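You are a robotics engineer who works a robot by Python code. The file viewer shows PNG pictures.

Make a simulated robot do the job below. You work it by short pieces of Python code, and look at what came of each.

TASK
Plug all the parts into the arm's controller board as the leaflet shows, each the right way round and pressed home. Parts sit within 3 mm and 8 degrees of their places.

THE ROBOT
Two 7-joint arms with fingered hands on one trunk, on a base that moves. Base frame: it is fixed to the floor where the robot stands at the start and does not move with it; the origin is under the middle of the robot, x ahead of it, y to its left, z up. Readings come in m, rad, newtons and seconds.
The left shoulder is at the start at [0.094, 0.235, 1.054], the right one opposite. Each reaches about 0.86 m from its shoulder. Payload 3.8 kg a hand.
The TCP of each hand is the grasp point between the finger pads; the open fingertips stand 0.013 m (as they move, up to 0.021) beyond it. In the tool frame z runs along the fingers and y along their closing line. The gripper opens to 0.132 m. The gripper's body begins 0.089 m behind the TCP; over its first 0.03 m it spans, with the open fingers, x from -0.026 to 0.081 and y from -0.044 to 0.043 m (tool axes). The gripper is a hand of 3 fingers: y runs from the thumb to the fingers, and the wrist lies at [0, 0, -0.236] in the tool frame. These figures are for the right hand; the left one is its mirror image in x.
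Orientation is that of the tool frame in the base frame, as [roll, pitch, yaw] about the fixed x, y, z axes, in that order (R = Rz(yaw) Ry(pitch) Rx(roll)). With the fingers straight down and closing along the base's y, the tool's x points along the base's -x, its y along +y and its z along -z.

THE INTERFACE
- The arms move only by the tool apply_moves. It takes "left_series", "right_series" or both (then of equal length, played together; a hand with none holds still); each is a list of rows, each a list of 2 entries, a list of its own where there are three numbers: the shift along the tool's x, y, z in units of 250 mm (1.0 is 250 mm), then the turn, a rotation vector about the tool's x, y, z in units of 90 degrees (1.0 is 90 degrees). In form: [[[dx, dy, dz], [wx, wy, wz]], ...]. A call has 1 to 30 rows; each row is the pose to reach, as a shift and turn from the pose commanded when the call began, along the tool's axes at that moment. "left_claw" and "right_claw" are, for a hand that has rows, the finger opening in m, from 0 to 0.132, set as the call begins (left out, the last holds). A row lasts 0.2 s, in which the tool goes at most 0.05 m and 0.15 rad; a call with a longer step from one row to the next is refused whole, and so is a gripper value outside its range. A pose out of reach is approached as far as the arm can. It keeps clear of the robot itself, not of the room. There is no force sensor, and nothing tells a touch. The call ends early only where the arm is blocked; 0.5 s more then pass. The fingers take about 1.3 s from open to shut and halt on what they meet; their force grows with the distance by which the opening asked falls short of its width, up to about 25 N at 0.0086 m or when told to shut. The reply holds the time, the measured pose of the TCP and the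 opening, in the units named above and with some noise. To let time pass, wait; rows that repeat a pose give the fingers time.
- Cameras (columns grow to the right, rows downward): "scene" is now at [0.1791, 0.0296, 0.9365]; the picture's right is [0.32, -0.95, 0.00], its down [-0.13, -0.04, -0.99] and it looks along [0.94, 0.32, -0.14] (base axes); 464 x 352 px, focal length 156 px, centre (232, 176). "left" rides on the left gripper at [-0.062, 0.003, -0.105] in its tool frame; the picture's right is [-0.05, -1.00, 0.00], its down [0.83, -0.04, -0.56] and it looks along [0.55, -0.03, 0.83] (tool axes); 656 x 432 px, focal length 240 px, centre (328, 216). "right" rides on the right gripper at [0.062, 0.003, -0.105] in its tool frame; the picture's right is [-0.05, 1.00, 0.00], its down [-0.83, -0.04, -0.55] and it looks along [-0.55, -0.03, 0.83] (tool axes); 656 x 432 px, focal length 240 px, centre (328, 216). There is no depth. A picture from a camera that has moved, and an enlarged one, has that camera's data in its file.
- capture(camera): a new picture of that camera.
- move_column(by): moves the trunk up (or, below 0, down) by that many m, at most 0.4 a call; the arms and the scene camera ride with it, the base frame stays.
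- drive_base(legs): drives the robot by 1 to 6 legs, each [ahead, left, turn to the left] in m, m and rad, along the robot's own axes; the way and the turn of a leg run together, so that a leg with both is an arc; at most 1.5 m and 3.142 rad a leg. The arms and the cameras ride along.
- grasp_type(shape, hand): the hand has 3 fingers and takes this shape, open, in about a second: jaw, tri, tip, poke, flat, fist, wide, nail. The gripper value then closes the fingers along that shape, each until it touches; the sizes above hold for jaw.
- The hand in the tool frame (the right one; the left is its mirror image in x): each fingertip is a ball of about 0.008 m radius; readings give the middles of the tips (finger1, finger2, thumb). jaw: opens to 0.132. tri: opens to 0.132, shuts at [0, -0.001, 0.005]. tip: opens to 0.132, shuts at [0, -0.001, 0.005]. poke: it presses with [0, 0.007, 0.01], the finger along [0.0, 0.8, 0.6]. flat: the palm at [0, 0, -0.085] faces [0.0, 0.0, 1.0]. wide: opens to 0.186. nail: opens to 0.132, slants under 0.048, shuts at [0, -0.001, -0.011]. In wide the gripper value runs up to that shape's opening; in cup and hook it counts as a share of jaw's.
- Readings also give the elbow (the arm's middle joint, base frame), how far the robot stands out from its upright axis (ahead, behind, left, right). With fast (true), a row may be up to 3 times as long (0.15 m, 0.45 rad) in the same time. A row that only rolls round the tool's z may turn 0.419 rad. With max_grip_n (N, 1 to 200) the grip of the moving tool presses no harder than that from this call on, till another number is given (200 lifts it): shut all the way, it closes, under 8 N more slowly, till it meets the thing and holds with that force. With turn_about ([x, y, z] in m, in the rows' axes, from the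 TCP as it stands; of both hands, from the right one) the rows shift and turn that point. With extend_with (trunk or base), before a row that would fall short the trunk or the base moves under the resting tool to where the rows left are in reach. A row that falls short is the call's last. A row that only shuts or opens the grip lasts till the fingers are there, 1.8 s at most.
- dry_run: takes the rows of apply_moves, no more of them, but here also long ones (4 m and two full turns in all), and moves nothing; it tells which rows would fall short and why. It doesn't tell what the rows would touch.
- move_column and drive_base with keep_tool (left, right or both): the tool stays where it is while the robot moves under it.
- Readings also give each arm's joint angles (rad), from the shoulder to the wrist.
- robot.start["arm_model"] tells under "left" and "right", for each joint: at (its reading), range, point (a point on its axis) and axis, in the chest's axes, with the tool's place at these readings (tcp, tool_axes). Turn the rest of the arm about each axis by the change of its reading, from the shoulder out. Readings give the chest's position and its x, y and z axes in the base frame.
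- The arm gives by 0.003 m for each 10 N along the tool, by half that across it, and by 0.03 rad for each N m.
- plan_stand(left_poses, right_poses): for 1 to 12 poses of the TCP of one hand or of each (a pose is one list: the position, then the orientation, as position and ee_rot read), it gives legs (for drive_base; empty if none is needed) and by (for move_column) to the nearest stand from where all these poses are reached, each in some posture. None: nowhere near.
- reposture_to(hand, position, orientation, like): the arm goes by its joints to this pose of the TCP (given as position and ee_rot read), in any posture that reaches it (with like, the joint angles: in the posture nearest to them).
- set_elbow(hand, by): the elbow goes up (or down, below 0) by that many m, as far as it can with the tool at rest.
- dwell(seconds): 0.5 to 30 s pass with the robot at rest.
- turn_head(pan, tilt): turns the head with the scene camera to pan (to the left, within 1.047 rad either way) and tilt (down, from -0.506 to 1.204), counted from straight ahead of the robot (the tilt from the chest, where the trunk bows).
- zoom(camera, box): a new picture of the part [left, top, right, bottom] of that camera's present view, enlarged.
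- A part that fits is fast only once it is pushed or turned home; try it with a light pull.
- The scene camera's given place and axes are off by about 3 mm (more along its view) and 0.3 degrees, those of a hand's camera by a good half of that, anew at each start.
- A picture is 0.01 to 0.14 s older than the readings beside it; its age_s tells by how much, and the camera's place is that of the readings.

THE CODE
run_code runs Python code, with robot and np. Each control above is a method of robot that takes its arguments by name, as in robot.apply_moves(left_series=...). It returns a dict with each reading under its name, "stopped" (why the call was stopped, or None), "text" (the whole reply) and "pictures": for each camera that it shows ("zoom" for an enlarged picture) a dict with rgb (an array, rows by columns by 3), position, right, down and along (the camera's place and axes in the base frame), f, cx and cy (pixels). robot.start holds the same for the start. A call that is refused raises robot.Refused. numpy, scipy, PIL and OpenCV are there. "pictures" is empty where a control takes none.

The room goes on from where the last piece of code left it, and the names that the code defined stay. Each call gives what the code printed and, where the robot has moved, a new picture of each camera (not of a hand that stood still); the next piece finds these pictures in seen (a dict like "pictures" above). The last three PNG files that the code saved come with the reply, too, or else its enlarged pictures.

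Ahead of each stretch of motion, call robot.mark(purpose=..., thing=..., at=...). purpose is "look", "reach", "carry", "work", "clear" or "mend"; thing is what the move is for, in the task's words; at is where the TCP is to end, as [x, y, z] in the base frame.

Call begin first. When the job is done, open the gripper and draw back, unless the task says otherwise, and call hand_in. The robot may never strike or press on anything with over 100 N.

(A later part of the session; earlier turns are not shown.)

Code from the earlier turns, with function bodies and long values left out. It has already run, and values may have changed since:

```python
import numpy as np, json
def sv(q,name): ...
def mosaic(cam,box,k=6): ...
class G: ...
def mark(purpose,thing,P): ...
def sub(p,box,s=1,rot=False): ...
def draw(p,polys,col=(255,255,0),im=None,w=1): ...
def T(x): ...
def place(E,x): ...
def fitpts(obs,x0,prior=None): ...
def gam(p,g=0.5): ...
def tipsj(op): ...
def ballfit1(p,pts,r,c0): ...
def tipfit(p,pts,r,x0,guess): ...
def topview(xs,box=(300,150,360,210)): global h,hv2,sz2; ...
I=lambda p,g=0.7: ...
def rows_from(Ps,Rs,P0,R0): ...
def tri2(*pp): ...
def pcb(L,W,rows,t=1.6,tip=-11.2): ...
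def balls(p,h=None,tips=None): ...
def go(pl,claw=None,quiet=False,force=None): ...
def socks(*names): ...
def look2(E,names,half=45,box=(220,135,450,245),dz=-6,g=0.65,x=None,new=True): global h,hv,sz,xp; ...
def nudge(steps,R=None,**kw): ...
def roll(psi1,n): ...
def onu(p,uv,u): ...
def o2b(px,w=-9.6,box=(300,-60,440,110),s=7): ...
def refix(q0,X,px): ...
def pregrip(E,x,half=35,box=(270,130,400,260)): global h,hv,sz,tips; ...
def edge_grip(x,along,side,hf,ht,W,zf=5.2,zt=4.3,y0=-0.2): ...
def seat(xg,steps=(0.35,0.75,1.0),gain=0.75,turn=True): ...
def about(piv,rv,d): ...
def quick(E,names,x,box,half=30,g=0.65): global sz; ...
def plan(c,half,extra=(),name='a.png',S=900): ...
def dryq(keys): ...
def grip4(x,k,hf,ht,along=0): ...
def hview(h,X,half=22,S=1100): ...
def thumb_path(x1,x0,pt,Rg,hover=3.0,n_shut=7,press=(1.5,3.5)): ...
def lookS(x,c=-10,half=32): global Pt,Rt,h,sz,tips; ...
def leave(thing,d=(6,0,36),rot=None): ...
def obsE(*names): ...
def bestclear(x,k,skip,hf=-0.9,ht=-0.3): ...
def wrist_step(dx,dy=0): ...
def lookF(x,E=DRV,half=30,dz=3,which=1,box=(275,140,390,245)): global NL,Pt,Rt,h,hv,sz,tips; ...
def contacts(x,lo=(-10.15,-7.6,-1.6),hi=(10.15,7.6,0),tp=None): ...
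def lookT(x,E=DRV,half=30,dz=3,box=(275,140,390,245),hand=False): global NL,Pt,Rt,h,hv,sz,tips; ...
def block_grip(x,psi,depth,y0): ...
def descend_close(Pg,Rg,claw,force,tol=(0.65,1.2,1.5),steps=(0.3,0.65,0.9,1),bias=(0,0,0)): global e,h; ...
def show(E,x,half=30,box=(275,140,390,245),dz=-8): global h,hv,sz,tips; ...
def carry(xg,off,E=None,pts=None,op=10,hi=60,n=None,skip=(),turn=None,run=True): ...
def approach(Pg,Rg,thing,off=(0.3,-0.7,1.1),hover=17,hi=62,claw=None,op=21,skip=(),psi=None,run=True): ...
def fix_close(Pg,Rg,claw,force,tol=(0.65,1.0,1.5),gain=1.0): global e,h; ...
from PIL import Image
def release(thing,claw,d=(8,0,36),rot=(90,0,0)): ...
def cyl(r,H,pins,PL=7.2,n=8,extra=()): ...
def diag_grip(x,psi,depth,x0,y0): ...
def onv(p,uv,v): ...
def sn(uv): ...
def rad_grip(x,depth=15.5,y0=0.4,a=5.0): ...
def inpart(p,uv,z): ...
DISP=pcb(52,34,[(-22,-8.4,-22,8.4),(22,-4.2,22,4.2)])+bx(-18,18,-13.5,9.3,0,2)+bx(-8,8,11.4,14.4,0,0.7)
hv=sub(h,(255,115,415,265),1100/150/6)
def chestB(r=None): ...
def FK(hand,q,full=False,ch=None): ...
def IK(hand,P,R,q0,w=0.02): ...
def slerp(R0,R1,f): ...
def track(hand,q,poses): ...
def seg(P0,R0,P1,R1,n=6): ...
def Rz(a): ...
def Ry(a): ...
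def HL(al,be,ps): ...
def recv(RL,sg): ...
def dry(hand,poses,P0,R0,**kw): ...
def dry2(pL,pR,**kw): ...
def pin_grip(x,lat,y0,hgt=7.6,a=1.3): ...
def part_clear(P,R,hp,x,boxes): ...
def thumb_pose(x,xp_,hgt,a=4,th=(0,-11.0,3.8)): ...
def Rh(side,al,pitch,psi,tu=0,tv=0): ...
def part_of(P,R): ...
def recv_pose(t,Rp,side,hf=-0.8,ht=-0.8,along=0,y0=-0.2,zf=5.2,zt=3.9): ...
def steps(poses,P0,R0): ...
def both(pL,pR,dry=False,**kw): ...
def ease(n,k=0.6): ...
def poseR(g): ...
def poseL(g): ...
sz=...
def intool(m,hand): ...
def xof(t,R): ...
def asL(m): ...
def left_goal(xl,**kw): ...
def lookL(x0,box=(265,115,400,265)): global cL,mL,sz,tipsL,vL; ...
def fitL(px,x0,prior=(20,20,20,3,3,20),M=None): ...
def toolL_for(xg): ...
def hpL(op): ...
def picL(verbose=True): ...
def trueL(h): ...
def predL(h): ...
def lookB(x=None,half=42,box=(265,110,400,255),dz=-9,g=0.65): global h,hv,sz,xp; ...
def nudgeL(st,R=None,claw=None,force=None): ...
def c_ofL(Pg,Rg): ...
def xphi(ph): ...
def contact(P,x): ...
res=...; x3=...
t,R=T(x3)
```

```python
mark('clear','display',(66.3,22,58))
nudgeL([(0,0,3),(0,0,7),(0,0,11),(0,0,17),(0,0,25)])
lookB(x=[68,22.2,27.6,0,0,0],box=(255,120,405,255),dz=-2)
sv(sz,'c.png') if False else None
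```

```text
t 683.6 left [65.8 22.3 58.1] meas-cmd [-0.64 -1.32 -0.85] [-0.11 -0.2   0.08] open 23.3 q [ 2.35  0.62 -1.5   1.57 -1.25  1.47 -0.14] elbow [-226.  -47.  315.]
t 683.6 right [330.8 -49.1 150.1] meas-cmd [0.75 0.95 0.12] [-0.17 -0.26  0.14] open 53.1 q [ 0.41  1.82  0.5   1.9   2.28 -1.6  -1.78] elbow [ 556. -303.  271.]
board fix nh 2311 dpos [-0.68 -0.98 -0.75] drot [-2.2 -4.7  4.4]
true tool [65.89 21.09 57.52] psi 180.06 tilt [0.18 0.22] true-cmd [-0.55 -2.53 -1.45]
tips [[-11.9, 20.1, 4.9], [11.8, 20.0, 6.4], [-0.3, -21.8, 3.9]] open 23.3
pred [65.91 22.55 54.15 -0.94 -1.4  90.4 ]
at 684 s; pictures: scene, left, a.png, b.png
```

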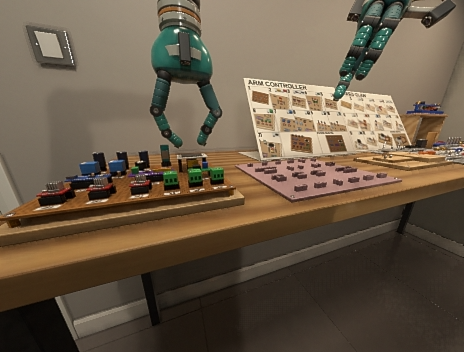

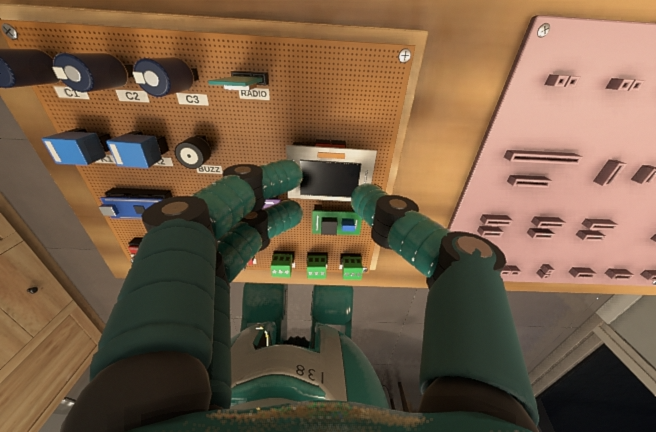

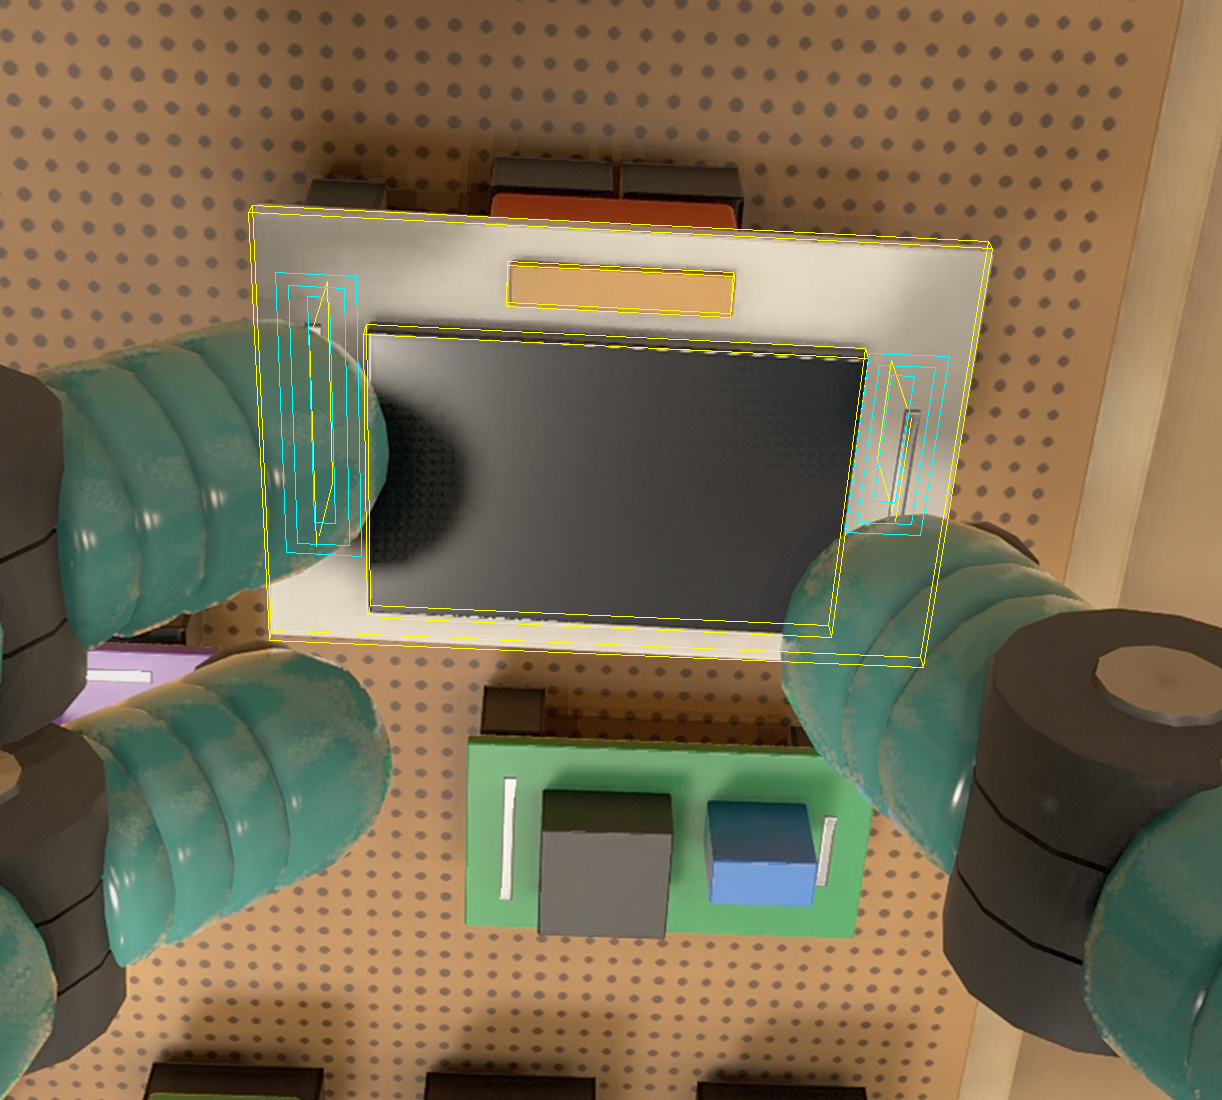

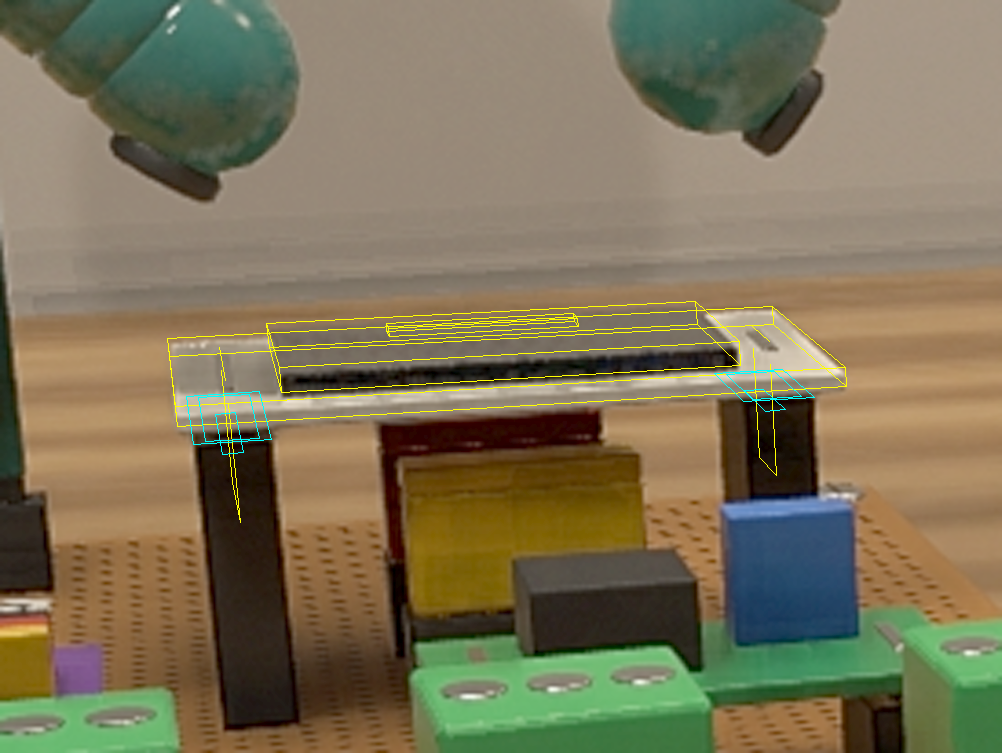

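```python
P0,R0=G.cmdL;Pg=np.array([10.,-5,185])
n=8;e=ease(n,0.6)
poses=[(P0+(Pg-P0)*np.array([f**1.6,f**1.6,f]),R0) for f in e]
print(steps(poses,P0,R0));txt=both(poses,None,dry=True);print(txt)
if 'every row is in reach' in txt:
    mark('clear','display',Pg)
    both(poses,None,left_claw=0.12)
    h=picL()
    v_=sub(h,(190,20,490,290),1300/300/6);Image.fromarray(gam(v_,0.8)['rgb']).save('a.png')
```

```text
(np.float64(28.2), np.float64(0.0))
every row is in reach
left fingertips at the last pose, as now bent (base frame): [[0.683, 0.434, 1.023], [0.659, 0.438, 1.022], [0.664, 0.394, 1.024]]
t 685.7 left [  8.4  -4.4 185.1] meas-cmd [-1.56  0.57  0.12] [ 0.02 -0.2  -0.04] open 119.7 q [ 2.52  0.82 -1.39  1.65 -1.07  1.67 -0.17] elbow [-279.  -80.  380.]
t 685.7 right [330.6 -49.  149.9] meas-cmd [ 0.64  1.03 -0.08] [-0.11 -0.41  0.26] open 53.1 q [ 0.41  1.82  0.5   1.9   2.28 -1.61 -1.78] elbow [ 561. -302.  272.]
board fix nh 3630 dpos [ 0.1  -1.87 -0.94] drot [-1.7 -4.1  2.7]
true tool [  9.13  -6.47 184.29] psi 180.08 tilt [0.27 0.25] true-cmd [-0.87 -1.47 -0.71]
at 686 s; pictures: scene, left, a.png
```

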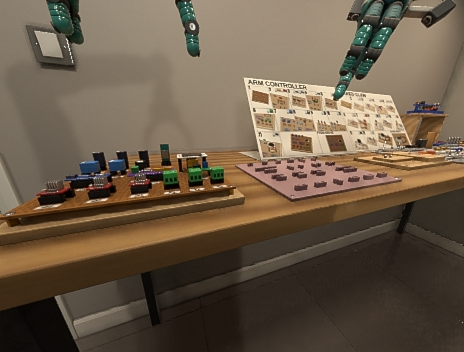

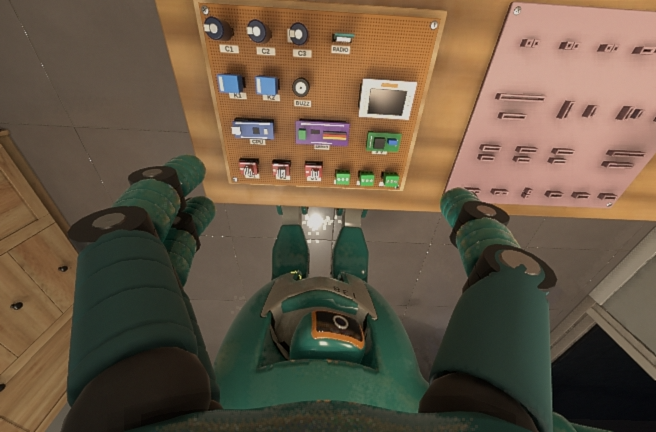

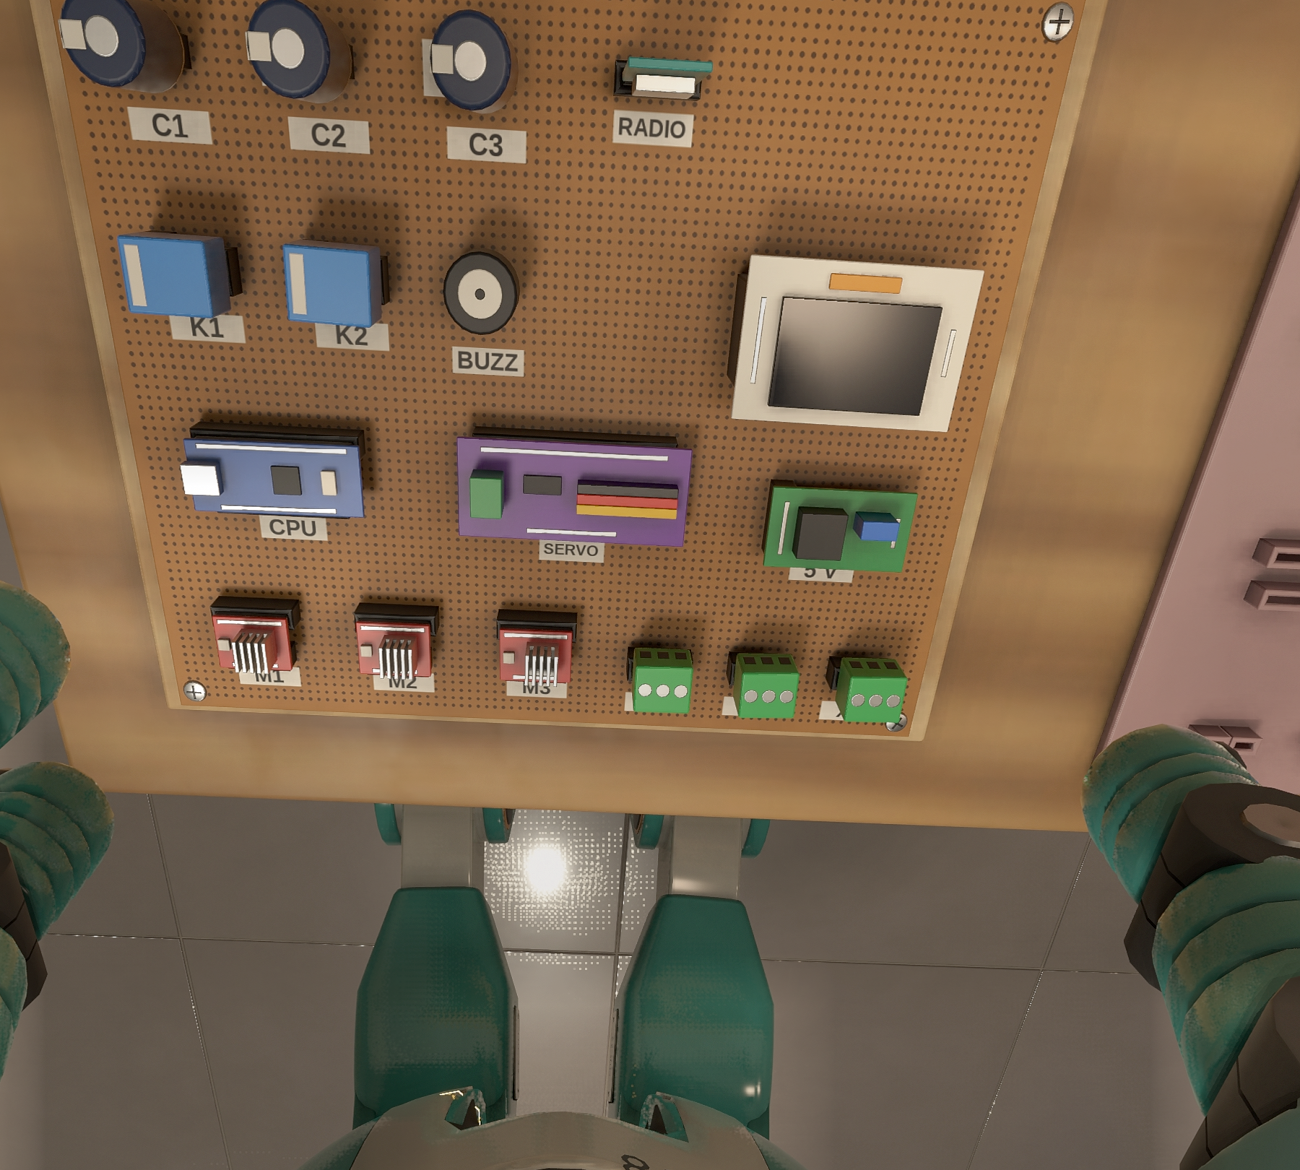

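```python
m=mosaic('scene',(238,70,420,170));im=Image.fromarray(gam(m,1.1)['rgb']);print(im.size);im.resize((1640,int(1640*im.size[1]/im.size[0])),Image.LANCZOS).save('a.png')
m=mosaic('scene',(20,135,240,225));im=Image.fromarray(gam(m,0.7)['rgb']);print(im.size);im.resize((1760,int(1760*im.size[1]/im.size[0])),Image.LANCZOS).save('b.png')
r=robot.capture(camera='right');Image.fromarray(r['pictures']['right']['rgb']).resize((1312,864),Image.LANCZOS).save('c.png')
import os;print([f for f in os.listdir('.') if f.endswith('png')])
```

```text
(1092, 600)
(1320, 540)
['l1.png', 'a.png', 'c.png', 'l0.png', 'b.png']
at 686 s; pictures: a.png, b.png, c.png
```

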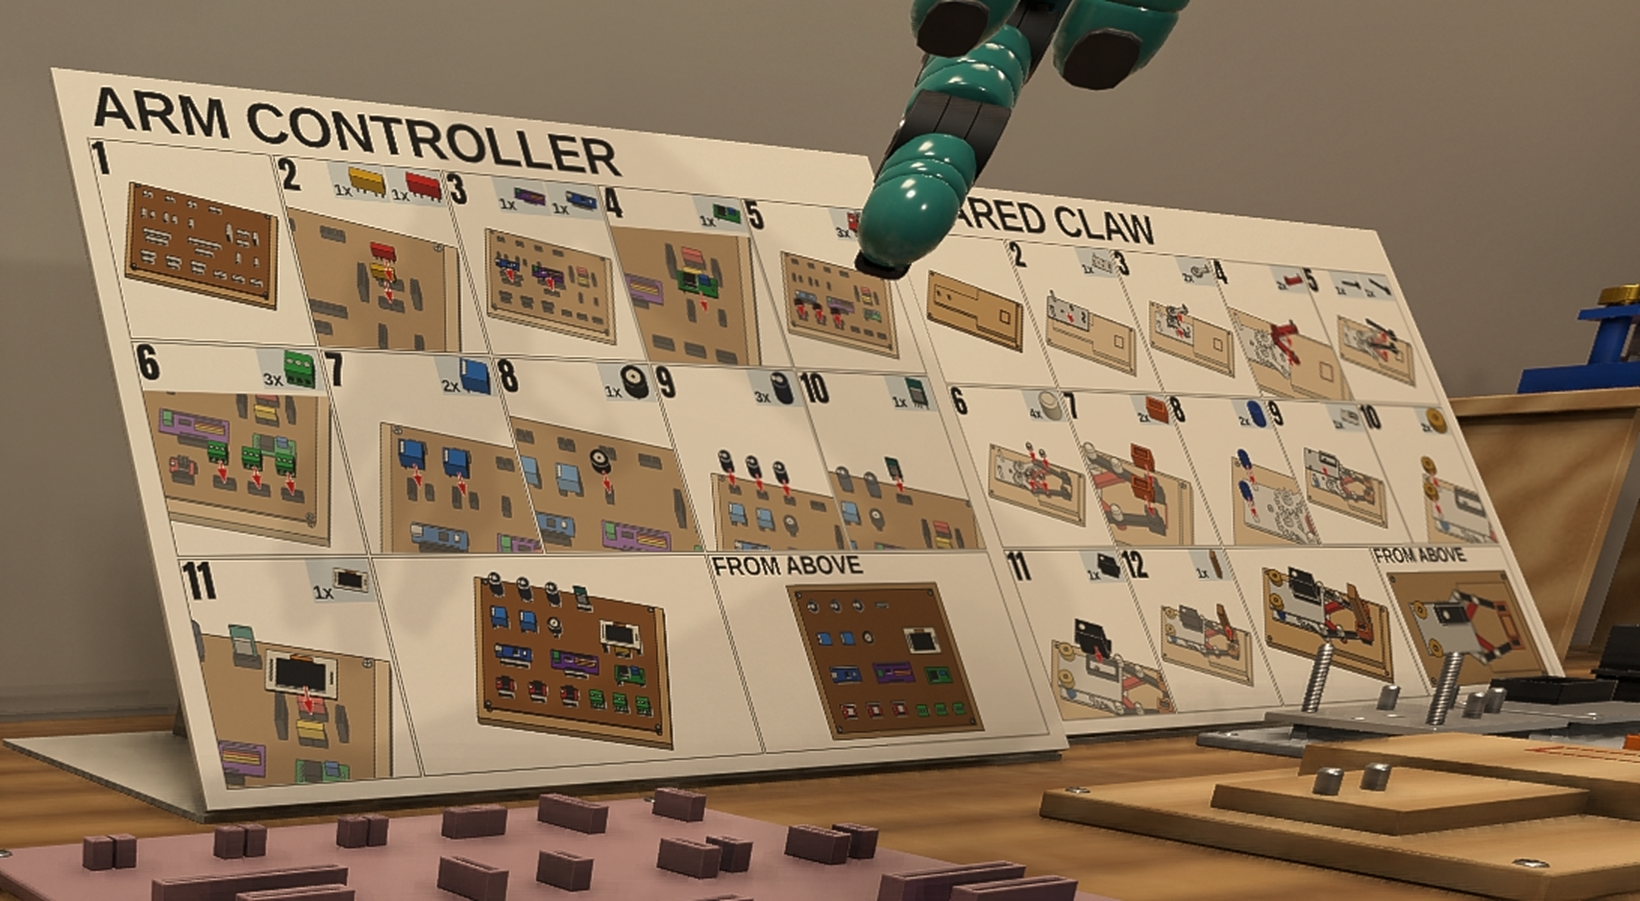

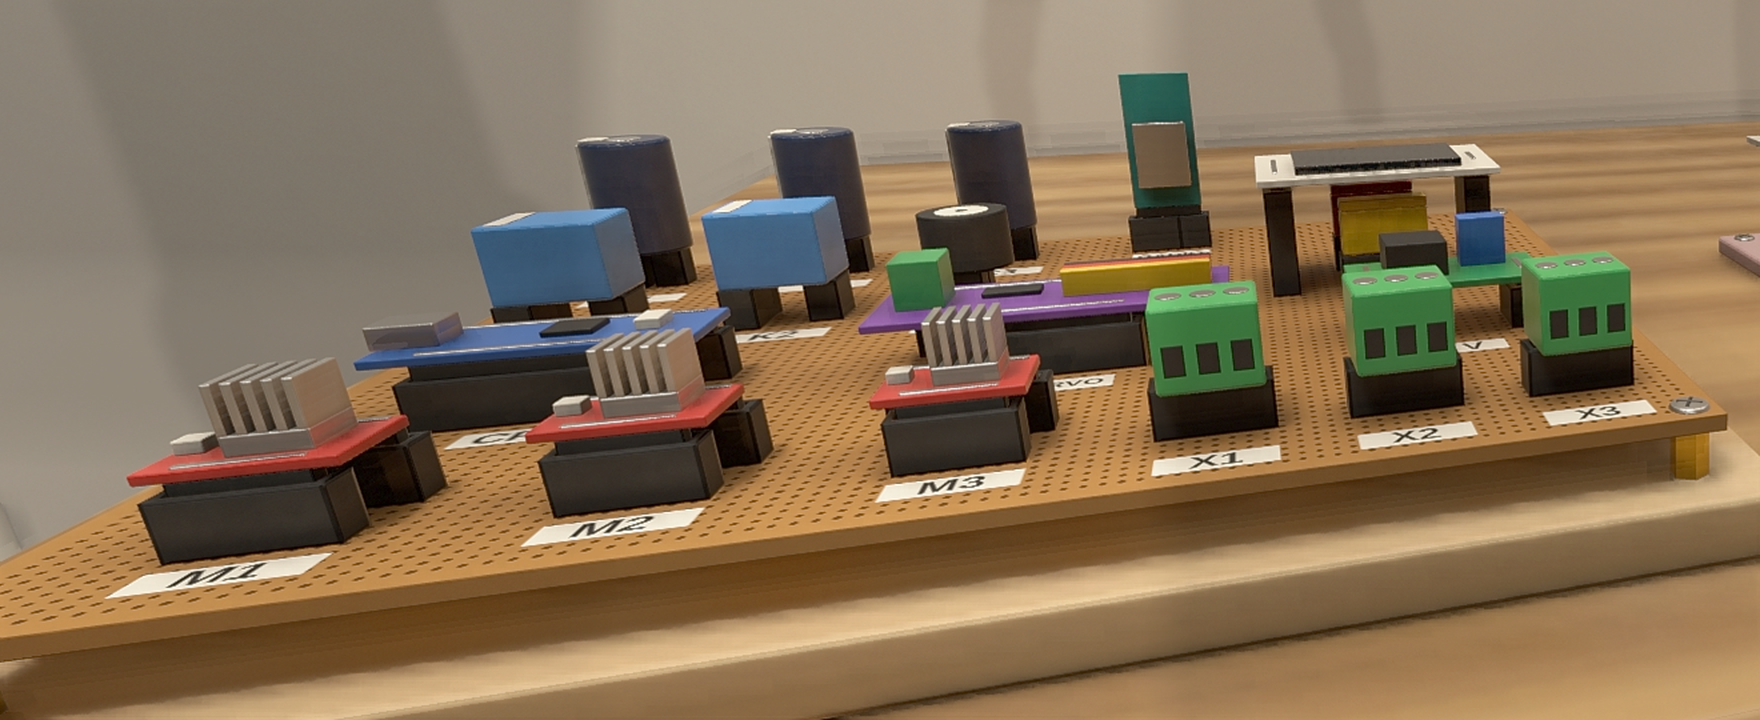

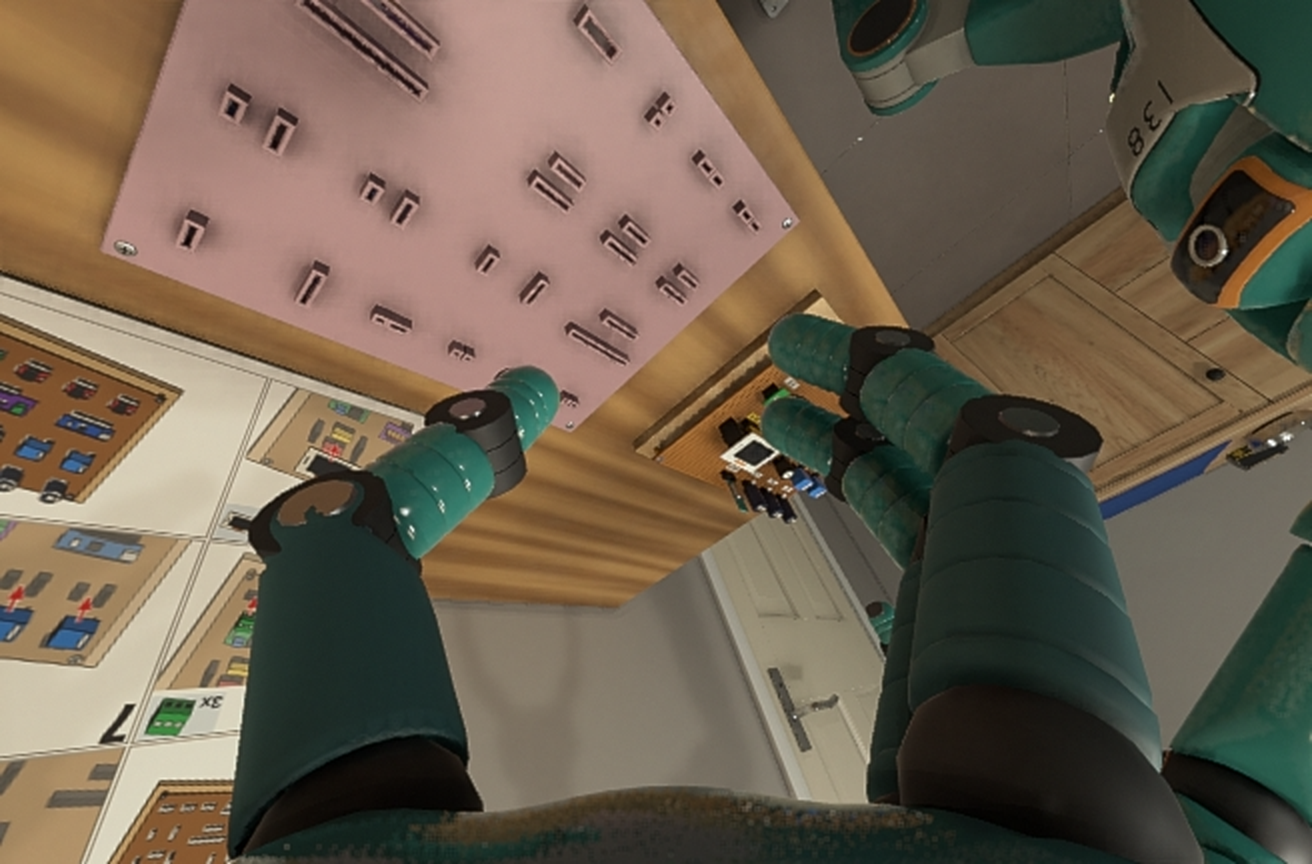

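```python
m=mosaic('scene',(30,150,125,210));im=Image.fromarray(gam(m,0.5)['rgb']);im.resize((1500,int(1500*im.size[1]/im.size[0])),Image.LANCZOS).save('a.png')
m=mosaic('scene',(125,140,232,200));im=Image.fromarray(gam(m,0.5)['rgb']);im.resize((1600,int(1600*im.size[1]/im.size[0])),Image.LANCZOS).save('b.png')
Image.open('l0.png').save('c.png')
```

```text
at 686 s; pictures: a.png, b.png, c.png
```

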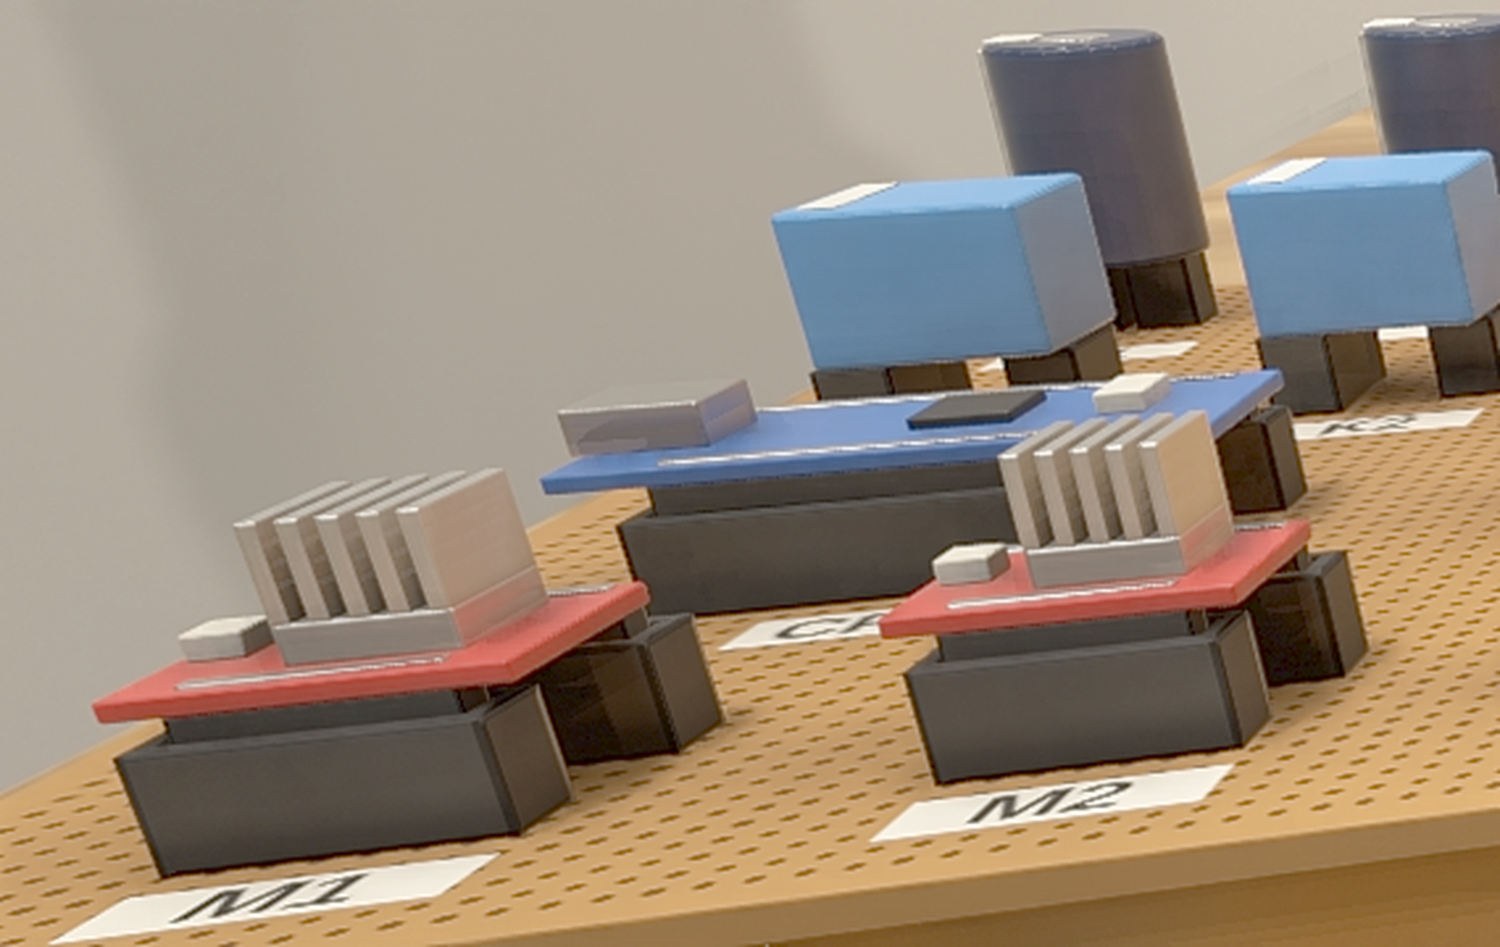

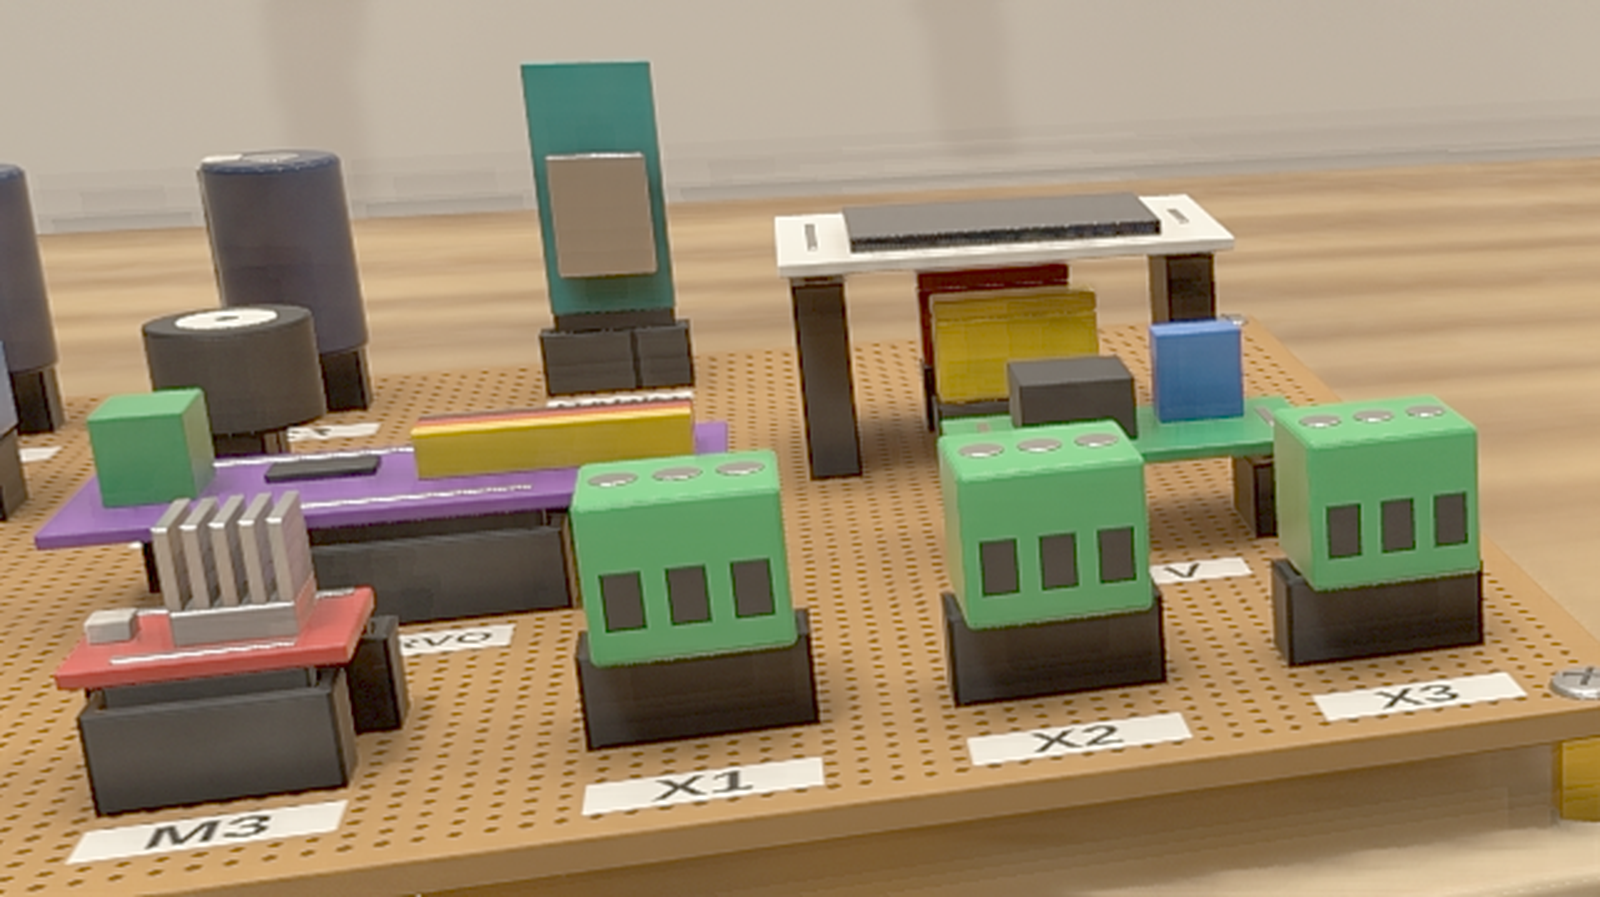

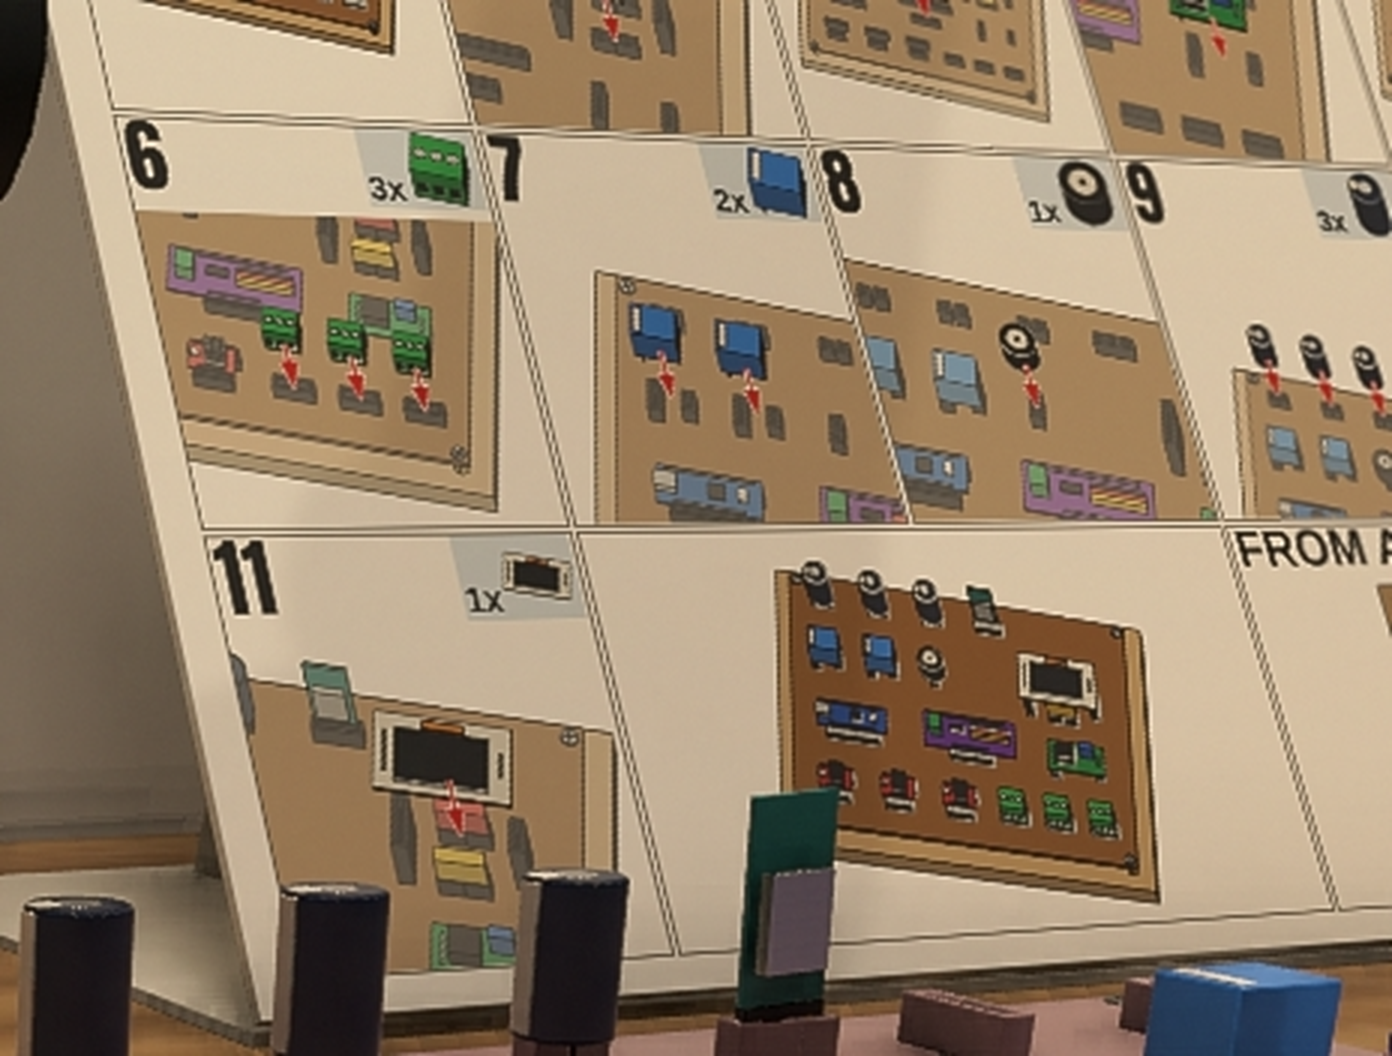

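Request:
hand_in()

```text
Handed in.
```

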